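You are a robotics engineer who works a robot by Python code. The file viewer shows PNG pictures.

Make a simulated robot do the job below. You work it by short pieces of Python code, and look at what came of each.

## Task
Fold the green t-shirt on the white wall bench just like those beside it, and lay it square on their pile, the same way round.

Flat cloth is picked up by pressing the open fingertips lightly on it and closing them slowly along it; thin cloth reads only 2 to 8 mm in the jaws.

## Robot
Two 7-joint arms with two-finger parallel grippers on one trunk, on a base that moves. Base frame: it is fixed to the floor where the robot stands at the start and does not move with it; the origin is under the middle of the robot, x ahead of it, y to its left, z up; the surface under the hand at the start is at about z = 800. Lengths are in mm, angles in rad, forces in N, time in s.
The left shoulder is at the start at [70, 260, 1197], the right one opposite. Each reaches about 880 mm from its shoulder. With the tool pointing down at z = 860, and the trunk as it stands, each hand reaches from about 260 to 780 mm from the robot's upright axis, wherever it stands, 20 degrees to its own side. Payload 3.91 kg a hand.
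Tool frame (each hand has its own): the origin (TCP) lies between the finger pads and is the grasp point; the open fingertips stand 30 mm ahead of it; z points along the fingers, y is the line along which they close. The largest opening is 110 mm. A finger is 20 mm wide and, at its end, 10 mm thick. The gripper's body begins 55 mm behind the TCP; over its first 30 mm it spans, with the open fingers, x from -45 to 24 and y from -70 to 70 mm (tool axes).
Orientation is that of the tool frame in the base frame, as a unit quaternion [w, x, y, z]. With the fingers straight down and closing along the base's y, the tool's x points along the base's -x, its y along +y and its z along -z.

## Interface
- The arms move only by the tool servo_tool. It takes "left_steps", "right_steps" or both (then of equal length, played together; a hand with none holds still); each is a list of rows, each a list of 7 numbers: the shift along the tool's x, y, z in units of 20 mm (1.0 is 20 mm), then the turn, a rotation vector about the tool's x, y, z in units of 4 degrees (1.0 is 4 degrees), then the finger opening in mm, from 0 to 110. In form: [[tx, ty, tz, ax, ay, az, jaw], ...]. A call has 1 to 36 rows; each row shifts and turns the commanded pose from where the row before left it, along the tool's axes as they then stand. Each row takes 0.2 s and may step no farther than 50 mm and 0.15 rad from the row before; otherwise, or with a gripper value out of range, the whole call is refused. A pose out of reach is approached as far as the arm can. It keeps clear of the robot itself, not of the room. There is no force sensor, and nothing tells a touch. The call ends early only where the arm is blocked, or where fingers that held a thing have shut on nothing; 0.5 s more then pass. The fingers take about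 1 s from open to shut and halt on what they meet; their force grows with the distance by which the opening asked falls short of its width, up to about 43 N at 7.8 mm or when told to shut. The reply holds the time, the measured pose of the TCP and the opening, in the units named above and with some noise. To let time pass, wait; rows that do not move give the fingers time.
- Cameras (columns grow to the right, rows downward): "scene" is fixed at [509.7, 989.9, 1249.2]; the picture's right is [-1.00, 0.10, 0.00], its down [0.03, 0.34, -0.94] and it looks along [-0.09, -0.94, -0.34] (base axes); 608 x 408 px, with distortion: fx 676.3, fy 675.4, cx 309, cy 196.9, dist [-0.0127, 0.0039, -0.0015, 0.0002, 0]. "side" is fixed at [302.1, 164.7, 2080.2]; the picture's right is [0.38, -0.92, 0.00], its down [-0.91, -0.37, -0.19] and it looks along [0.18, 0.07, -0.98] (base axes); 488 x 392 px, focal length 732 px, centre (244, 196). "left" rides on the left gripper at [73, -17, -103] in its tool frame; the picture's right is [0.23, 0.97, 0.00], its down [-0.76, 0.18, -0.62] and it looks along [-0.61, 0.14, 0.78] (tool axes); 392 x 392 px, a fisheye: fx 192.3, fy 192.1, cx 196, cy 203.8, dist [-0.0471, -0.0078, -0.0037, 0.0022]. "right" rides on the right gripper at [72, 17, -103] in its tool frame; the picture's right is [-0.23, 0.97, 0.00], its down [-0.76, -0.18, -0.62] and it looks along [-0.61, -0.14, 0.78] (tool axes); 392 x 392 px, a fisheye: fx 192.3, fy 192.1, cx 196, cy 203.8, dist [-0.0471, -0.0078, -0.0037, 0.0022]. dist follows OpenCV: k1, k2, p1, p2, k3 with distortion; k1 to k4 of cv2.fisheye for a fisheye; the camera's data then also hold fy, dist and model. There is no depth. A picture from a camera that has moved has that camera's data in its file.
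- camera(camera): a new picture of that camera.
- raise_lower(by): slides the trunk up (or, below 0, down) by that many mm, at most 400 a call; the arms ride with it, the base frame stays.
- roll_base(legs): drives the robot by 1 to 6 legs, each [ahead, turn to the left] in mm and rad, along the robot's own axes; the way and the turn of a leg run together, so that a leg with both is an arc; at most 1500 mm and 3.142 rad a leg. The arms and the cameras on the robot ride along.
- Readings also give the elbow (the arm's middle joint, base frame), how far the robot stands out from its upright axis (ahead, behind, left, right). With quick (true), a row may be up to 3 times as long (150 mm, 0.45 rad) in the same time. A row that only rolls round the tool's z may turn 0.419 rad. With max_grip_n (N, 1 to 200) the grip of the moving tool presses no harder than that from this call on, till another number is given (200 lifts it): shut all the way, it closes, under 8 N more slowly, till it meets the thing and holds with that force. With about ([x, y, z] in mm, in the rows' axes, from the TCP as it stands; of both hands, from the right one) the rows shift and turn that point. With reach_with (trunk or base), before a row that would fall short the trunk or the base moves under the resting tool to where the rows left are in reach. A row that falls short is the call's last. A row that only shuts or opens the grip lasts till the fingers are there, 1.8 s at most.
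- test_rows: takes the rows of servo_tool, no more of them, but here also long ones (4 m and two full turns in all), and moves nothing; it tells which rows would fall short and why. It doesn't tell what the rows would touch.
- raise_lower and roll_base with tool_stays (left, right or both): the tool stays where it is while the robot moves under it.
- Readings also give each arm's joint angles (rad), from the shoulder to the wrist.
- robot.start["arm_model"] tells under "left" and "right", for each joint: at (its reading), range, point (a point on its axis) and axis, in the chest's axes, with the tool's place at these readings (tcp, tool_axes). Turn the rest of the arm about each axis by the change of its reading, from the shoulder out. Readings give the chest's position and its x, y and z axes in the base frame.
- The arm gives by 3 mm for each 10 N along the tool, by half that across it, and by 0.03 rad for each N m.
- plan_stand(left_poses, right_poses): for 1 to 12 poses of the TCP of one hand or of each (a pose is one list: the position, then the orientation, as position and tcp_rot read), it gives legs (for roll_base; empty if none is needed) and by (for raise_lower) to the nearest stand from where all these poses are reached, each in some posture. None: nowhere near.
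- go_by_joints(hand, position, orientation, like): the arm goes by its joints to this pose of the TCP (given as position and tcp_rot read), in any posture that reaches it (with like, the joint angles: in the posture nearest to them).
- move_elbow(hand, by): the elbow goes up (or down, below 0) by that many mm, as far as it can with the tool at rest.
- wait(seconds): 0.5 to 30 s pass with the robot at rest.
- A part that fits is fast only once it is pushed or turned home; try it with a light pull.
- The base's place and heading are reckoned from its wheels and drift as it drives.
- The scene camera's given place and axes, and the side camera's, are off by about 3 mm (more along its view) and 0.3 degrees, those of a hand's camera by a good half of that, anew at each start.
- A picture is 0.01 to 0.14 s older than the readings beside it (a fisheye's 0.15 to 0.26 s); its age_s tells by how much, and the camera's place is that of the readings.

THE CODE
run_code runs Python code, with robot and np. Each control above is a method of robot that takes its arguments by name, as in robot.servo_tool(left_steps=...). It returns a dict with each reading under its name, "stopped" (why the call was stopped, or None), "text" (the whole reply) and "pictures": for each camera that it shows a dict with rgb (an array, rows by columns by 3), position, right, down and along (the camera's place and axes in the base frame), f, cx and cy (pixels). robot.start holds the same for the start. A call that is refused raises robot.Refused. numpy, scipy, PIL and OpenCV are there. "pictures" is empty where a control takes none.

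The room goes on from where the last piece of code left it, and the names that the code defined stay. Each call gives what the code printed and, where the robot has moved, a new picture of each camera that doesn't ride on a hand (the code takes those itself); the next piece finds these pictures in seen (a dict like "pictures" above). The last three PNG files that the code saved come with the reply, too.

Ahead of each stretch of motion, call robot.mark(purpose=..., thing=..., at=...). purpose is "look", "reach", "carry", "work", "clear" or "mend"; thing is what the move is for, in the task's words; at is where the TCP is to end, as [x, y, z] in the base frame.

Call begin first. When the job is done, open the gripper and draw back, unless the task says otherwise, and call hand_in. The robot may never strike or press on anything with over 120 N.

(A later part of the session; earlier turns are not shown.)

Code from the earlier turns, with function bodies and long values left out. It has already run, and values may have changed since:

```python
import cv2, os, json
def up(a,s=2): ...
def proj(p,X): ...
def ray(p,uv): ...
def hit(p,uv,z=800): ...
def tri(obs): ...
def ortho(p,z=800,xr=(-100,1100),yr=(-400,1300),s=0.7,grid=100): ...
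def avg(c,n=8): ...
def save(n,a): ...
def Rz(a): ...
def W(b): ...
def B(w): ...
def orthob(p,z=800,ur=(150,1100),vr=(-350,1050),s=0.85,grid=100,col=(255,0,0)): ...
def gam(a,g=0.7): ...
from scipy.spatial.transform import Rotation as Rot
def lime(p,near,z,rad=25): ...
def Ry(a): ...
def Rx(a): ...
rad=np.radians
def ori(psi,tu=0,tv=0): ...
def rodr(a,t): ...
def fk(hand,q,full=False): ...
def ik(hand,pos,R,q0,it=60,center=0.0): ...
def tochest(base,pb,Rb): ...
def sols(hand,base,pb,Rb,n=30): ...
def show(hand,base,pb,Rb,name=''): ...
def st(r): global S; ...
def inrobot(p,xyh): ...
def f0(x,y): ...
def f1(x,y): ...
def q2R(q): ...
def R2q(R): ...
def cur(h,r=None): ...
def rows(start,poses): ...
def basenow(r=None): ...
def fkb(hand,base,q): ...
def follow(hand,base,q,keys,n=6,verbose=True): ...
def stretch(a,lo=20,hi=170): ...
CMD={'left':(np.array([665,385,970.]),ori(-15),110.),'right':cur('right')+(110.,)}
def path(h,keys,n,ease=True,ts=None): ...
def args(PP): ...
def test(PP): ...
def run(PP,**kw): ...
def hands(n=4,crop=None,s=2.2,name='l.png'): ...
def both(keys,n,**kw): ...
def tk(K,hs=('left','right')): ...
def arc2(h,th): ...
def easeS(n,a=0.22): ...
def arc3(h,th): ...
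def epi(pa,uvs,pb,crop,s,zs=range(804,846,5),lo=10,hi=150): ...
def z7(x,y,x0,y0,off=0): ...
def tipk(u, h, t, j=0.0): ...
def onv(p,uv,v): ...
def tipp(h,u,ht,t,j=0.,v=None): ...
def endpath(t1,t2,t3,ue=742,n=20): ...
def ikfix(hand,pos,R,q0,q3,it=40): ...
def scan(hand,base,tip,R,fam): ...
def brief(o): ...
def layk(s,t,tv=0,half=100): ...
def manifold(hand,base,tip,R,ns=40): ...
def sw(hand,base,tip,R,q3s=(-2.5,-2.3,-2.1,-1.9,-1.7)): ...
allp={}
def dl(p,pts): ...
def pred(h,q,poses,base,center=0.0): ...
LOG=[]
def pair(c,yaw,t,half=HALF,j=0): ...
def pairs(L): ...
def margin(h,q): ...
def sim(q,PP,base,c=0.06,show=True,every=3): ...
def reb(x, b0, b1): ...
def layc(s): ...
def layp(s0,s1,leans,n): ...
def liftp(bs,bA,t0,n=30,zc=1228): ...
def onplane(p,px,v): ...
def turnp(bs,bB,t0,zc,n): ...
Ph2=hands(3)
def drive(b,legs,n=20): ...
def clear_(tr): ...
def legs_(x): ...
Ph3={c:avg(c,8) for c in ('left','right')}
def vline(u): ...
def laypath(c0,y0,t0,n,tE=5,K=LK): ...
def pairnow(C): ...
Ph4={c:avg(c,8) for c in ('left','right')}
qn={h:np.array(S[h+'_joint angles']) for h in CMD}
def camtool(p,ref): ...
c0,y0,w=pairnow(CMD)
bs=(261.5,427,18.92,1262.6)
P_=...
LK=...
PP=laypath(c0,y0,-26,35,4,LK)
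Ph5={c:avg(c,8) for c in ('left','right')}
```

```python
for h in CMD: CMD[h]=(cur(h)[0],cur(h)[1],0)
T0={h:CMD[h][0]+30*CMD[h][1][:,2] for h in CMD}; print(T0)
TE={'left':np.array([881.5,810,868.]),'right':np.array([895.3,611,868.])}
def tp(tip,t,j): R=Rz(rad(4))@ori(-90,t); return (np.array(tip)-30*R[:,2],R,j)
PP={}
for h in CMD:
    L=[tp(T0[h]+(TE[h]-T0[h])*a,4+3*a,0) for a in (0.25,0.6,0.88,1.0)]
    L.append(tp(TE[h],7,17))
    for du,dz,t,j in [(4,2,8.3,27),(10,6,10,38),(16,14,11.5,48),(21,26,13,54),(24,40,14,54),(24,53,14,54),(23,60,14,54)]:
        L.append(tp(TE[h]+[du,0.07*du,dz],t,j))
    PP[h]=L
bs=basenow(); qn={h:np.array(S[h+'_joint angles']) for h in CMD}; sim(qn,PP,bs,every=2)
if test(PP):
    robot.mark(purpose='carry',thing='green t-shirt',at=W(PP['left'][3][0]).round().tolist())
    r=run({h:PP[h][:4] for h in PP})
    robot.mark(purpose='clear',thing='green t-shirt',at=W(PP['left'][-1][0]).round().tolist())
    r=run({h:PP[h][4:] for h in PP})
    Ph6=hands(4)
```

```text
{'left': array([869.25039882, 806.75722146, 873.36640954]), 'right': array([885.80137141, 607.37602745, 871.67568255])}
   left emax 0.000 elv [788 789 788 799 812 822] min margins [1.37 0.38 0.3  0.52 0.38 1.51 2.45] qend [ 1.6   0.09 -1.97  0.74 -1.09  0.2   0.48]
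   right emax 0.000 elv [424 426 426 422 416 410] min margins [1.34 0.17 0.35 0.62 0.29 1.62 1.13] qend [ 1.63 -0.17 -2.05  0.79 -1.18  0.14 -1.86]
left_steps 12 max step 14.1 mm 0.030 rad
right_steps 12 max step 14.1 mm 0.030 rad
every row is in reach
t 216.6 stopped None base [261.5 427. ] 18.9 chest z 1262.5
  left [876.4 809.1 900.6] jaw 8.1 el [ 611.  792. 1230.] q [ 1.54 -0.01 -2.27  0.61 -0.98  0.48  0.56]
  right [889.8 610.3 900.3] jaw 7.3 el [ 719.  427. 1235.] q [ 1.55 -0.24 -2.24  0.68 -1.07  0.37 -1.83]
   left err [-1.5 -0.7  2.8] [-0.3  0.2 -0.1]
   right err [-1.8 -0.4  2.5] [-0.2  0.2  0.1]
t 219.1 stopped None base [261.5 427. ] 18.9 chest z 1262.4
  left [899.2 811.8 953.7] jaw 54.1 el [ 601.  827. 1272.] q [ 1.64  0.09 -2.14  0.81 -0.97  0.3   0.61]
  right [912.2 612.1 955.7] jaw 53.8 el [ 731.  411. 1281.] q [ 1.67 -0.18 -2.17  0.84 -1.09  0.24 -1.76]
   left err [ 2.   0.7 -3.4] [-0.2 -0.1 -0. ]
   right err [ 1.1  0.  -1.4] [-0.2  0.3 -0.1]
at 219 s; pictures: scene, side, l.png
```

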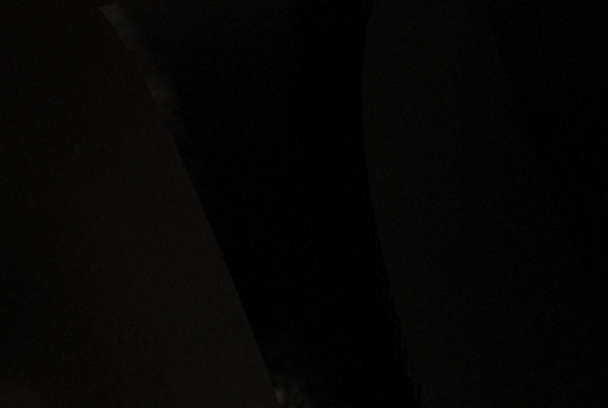

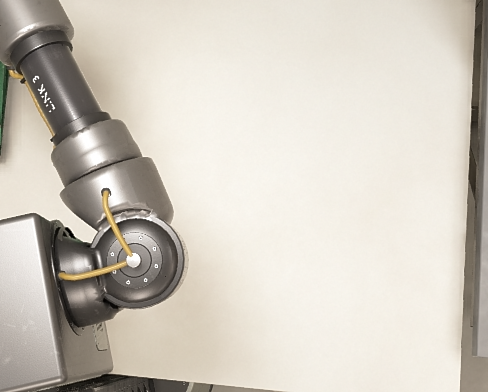

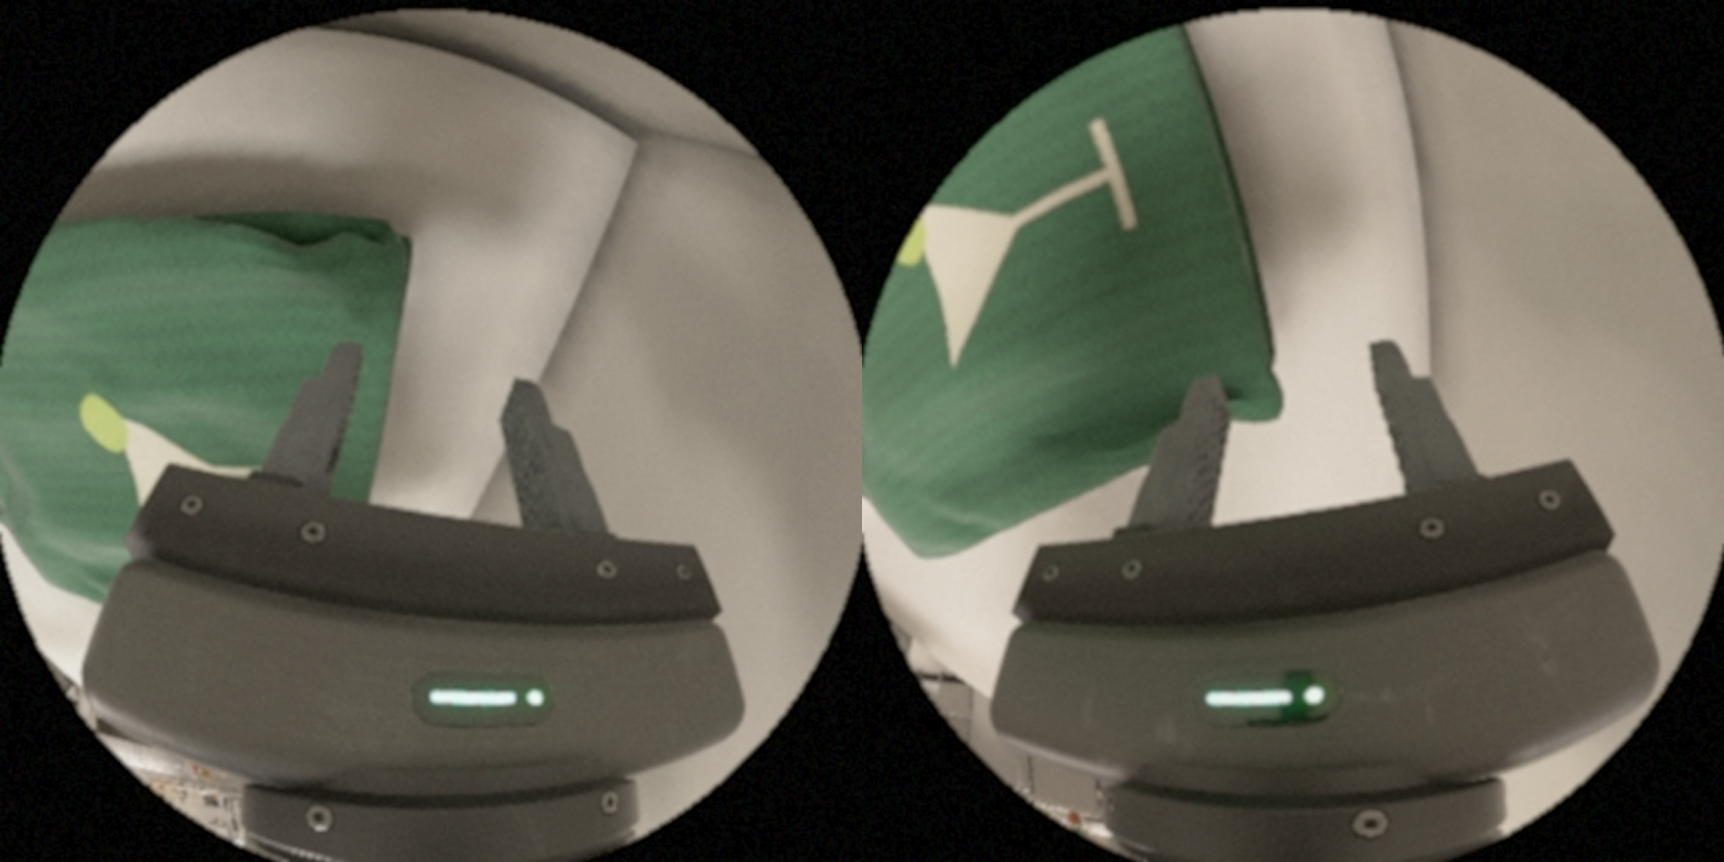

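```python
def tq(tip,t,tv,j): R=Rz(rad(4))@ori(-90,t,tv); return (np.array(tip,float)-30*R[:,2],R,j)
PP={'left':path('left',[tq((850,797,1000),2,0,65),tq((660,765,1180),-20,0,95)],17),
    'right':path('right',[tq((868,600,1000),6,3,65),tq((700,550,1180),-8,14,95)],17)}
qn={h:np.array(S[h+'_joint angles']) for h in CMD}; q,res=sim(qn,PP,bs,every=2)
if test(PP) and res['left'][1]<868:
    robot.mark(purpose='clear',thing='green t-shirt',at=W(PP['left'][-1][0]).round().tolist())
    r=run(PP); Ph7=hands(8)
    a=orthob(Ph7['left'],866,(480,980),(480,920),1.8,50); b=orthob(Ph7['right'],866,(480,980),(480,920),1.8,50)
    save('a.png',gam(np.hstack([a,b]),0.75))
```

```text
left emax 0.000 elv [824 822 816 823 829 830 828 824 820] min margins [0.65 0.47 0.25 0.77 0.04 0.95 2.25] qend [ 2.32  0.14 -2.32  1.51 -1.37  1.05  0.75]
   right emax 0.000 elv [408 393 369 340 313 287 261 240 232] min margins [0.83 0.23 0.42 0.68 0.21 1.41 1.23] qend [ 2.14  0.29 -1.7   1.83 -1.14  0.59 -1.17]
left_steps 17 max step 26.0 mm 0.061 rad
right_steps 17 max step 25.2 mm 0.043 rad
every row is in reach
t 223.8 stopped None base [261.5 427. ] 18.9 chest z 1262.5
  left [ 671.8  767.9 1204.8] jaw 94.9 el [ 504.  817. 1512.] q [ 2.35  0.14 -2.38  1.54 -1.26  1.08  0.8 ]
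  right [ 707.4  543.3 1207.1] jaw 94.6 el [ 740.  233. 1453.] q [ 2.12  0.29 -1.67  1.82 -1.18  0.58 -1.18]
   left err [ 1.5  2.2 -3.4] [-0.3 -0.3 -0.4]
   right err [ 2.8  0.3 -1.7] [-0.2  0.1 -0. ]
at 224 s; pictures: scene, side, l.png, a.png
```

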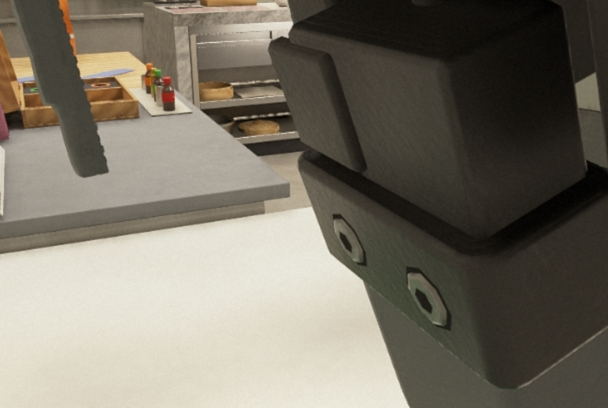

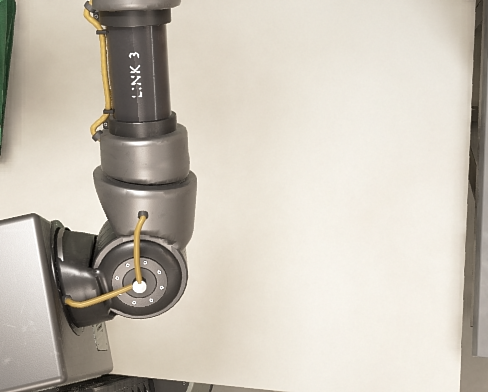

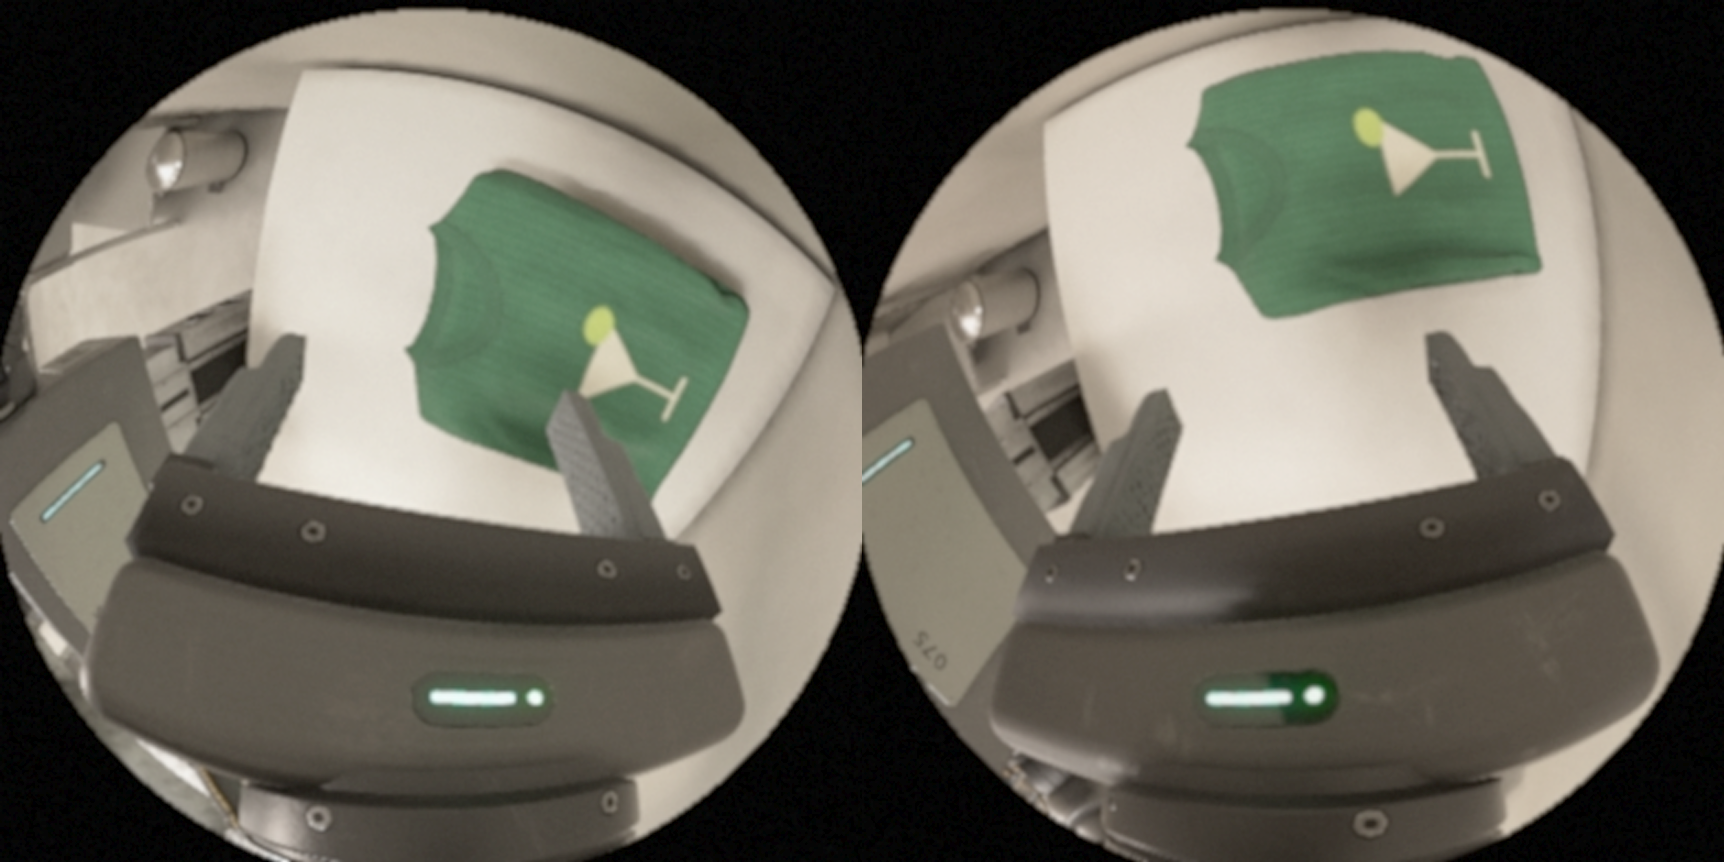

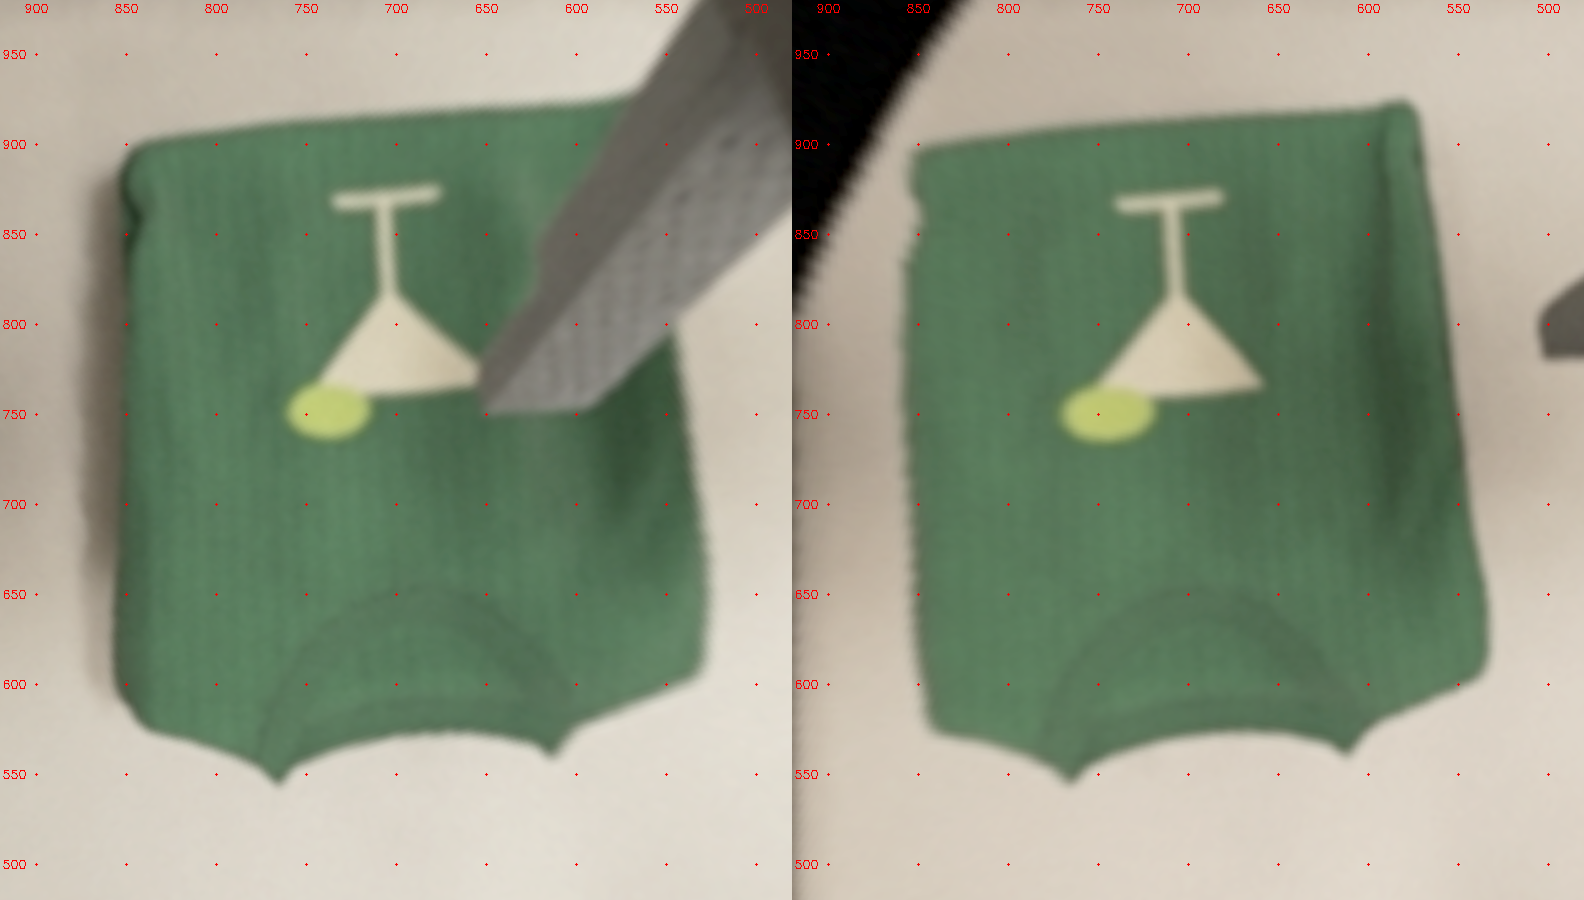

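```python
Ph7={c:avg(c,24) for c in ('left','right')}
def orthof(p,z,ur,vr,s):
    us=np.arange(ur[1],ur[0],-1/s); vs=np.arange(vr[1],vr[0],-1/s); V,U=np.meshgrid(vs,us)
    uv=proj(p,W(np.stack([U,V,np.full_like(U,z)],-1))).astype(np.float32)
    return cv2.remap(p['rgb'].astype(np.float32),uv[...,0],uv[...,1],cv2.INTER_CUBIC)
ur,vr=(520,950),(500,890)
def hp(im):
    g=np.log(im[...,1]+5); return cv2.GaussianBlur(g,(0,0),1.2)-cv2.GaussianBlur(g,(0,0),6)
zs=np.arange(840,912,1.5); C=[]
for z in zs:
    a=hp(orthof(Ph7['left'],z,ur,vr,1)); b=hp(orthof(Ph7['right'],z,ur,vr,1)); a=np.clip(a,-.03,.03); b=np.clip(b,-.03,.03)
    G=lambda x:cv2.GaussianBlur(x,(0,0),sigmaX=9,sigmaY=16)
    C.append(G(a*b)/np.sqrt(G(a*a)*G(b*b)+1e-12))
C=np.array(C); Z=zs[C.argmax(0)]; Cm=C.max(0)
print('     '+' '.join('%4d'%v for v in range(850,530,-20)))
for u in range(900,560,-25): print(u,' ',' '.join(('%4d'%Z[950-u,890-v] if Cm[950-u,890-v]>0.45 else '   .') for v in range(850,530,-20)))
a=orthof(Ph7['left'],874,ur,vr,2); b=orthof(Ph7['right'],874,ur,vr,2)
f=lambda x:np.clip((x[...,1]-np.percentile(x[200:700,200:600,1],1)+8)*4,0,255).astype(np.uint8)
save('a.png',np.dstack([np.hstack([f(a),f(b)])]*3))
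save('b.png',gam(orthob(allp['s0'] if 's0' in allp else robot.start['pictures']['side'],803,(250,1050),(-350,600),1.1,50),0.9))
sd7=avg('side',12); save('c.png',gam(up(sd7['rgb'][0:175,0:60],6),0.6))
```

```text
850  830  810  790  770  750  730  710  690  670  650  630  610  590  570  550
900    867  876  883  900  898  880  880  882  883  885  886  898  900  900    .    .
875    861    .  898  900  880  877  876  871  877  879  883  883  843    .    .    .
850    861  910    .  879  882  877  874  870  870  877  885    .  844    .    .    .
825    861  864  879  880  883  877  871  870  870  877  885    .    .    .    .    .
800    861  865  880  880  883  876  873  870  873  877  882    .    .    .    .    .
775    858  864  882  880  883  877  873  873  874  879  877    .    .    .    .  882
750    850  907  883  880  882  882  874  874  876  880    .    .    .    .    .  882
725    844  907  885  880  882  882  876  874  876  885  840    .    .  885  889  883
700    853    .  883  879  879  880  879  876  877  883  889  888  883  886  889  885
675    859  864  882  879  877  880  879  877  879  882  888  888  885  886  889  883
650    858  861  880  877  877  879  879  879  879  879  882  885  886  888  888  879
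625    856  859  879  877  877  877  873  871  870  873  877  882  885  888  886  874
600    853  859  877  876  876  876  870  870  870  870  871  877  877  877  873  876
575    864  868  867  870  871  870  868  871  865  864  862  862  864  865  873  876
at 224 s; pictures: a.png, b.png, c.png
```

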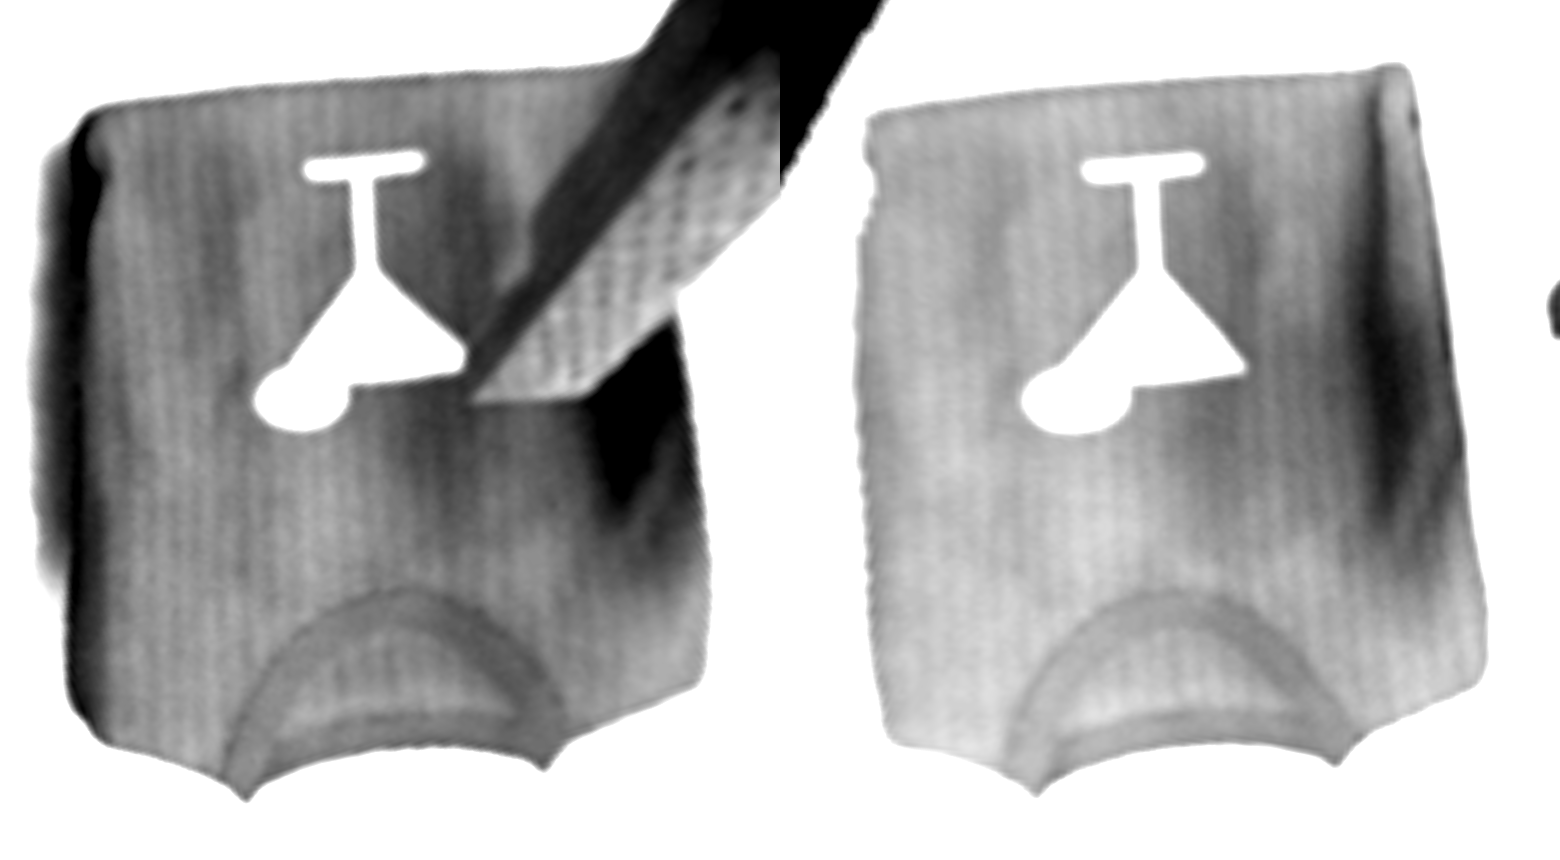

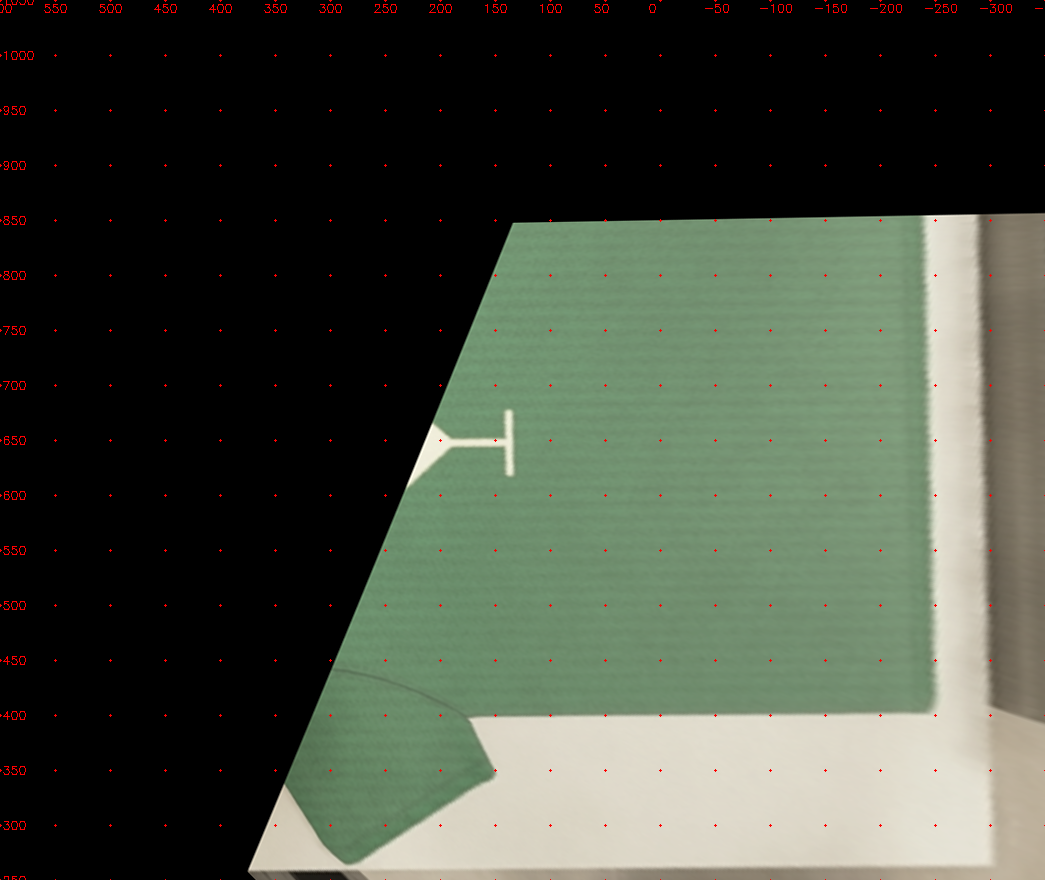

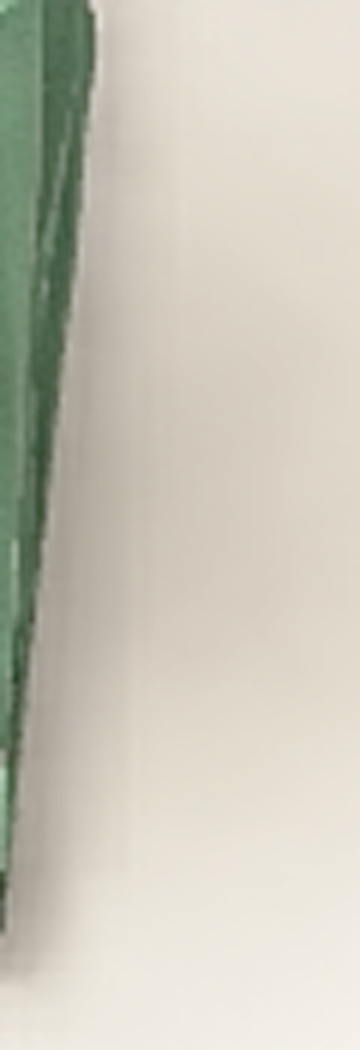

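```python
r=robot.wait(seconds=3); st(r)
Ph8={c:avg(c,12) for c in ('left','right')}
def gmask(p,z):
    im=orthof(p,z,ur,vr,2); return ((im[...,1]-im[...,0])>14)&(im[...,1]>im[...,2])|((im[...,0]>140)&(im[...,1]-im[...,2]>55))
from scipy.ndimage import binary_fill_holes as bf, label
def big(m):
    l,n=label(m); return bf(l==np.argmax(np.bincount(l.ravel())[1:])+1)
ref=gmask(Ph3['left'],850); ref[-30:]=0; ref=big(ref)
m7=big(gmask(Ph7['right'],872)); m8=big(gmask(Ph8['right'],872))
def desc(m):
    y,x=np.nonzero(m); u=ur[1]-y/2; v=vr[1]-x/2; a=(u-750)*np.cos(rad(4))+(v-700)*np.sin(rad(4)); b=-(u-750)*np.sin(rad(4))+(v-700)*np.cos(rad(4))
    return 'centre %.0f %.0f area %.0f len %.0f..%.0f widths'%(u.mean(),v.mean(),m.sum()/400,a.min(),a.max()),[(int(b[abs(a-s)<2].min()),int(b[abs(a-s)<2].max())) for s in (-130,-60,0,60,130)]
for m in (ref,m7,m8): print(desc(m))
print('IoU',(ref&m8).sum()/(ref|m8).sum())
im=gam(np.clip(orthof(Ph8['right'],872,ur,vr,2),0,255).astype(np.uint8),0.8).copy()
cv2.drawContours(im,cv2.findContours(ref.astype(np.uint8),cv2.RETR_EXTERNAL,cv2.CHAIN_APPROX_NONE)[0],-1,(255,0,0),1)
save('a.png',np.hstack([gam(np.clip(orthof(Ph3['left'],850,ur,vr,2),0,255).astype(np.uint8),0.8),im]))
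```

```text
t 226.8 stopped None base [261.5 427. ] 18.9 chest z 1262.5
  left [ 671.9  767.9 1204.8] jaw 94.9 el [ 504.  817. 1512.] q [ 2.35  0.14 -2.38  1.54 -1.26  1.08  0.8 ]
  right [ 707.5  543.2 1207.1] jaw 94.6 el [ 740.  233. 1453.] q [ 2.12  0.29 -1.67  1.82 -1.18  0.58 -1.18]
('centre 741 699 area 925 len -194..165 widths', [(-140, 135), (-140, 136), (-136, 135), (-132, 134), (-134, 136)])
('centre 738 700 area 980 len -192..161 widths', [(-155, 151), (-149, 150), (-144, 150), (-143, 147), (-137, 137)])
('centre 737 701 area 981 len -193..159 widths', [(-155, 151), (-149, 150), (-144, 150), (-143, 148), (-137, 137)])
IoU 0.9055293664798716
at 227 s; pictures: scene, side, a.png
```

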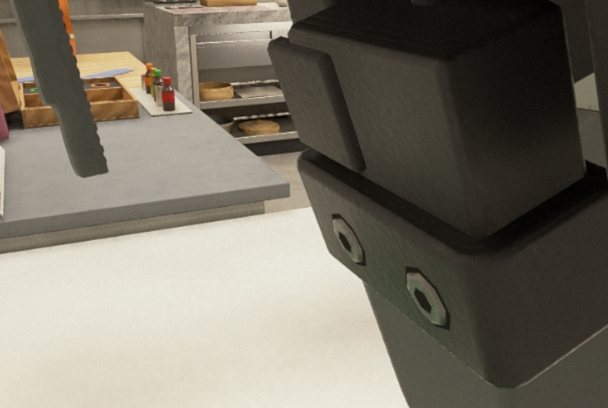

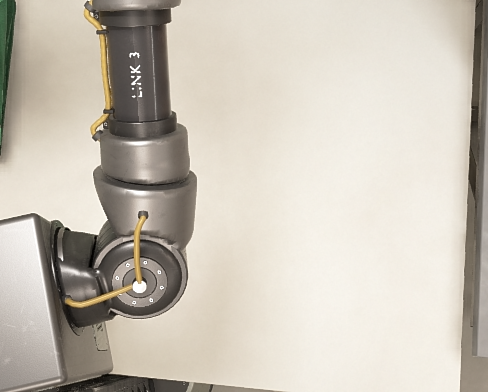

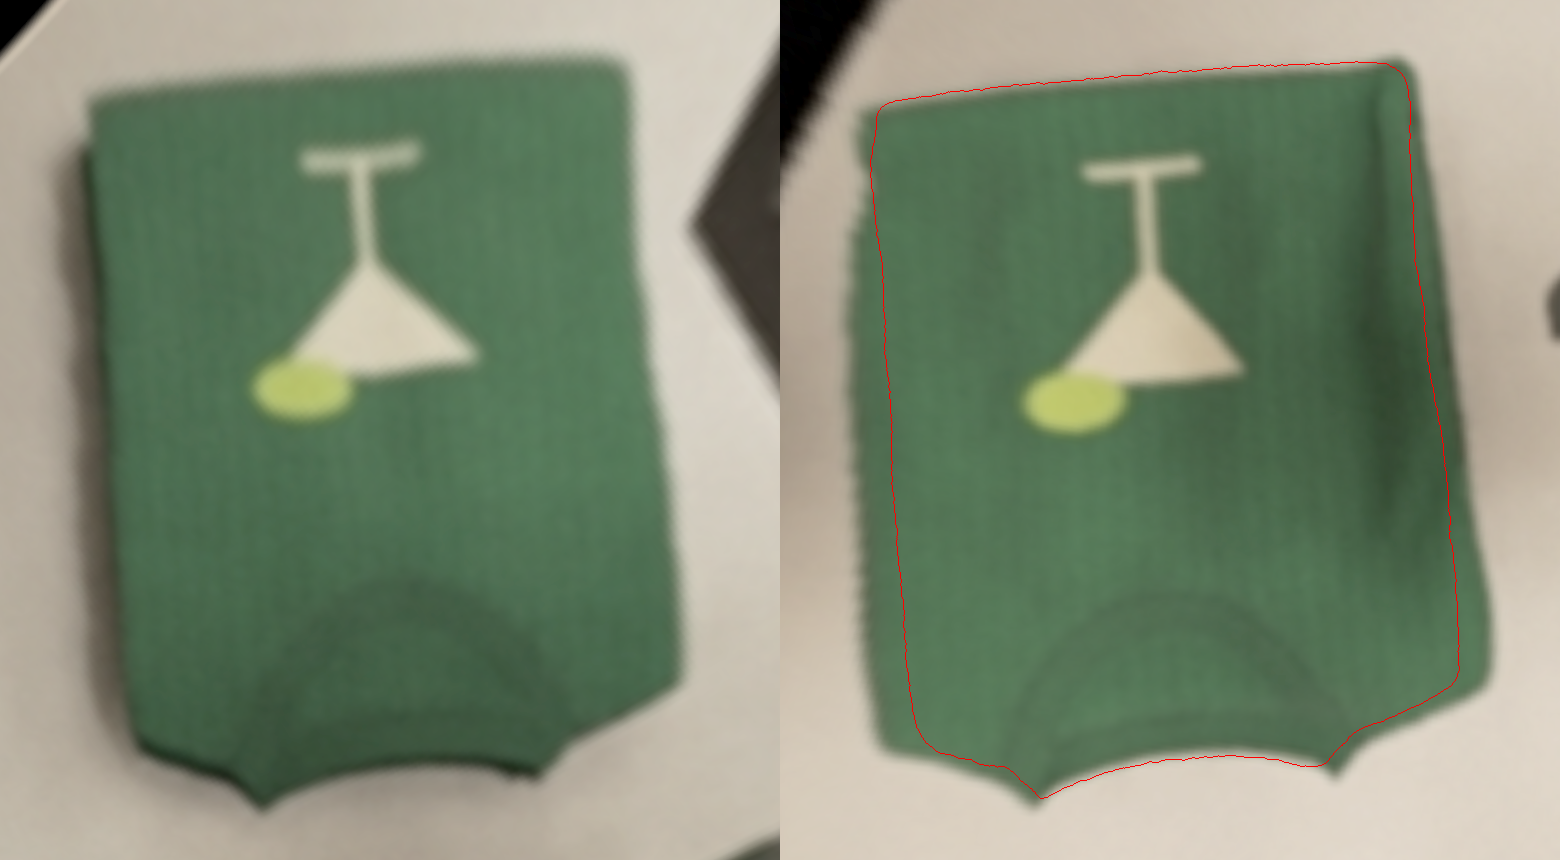

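Request:
hand_in()

```text
Handed in.
```

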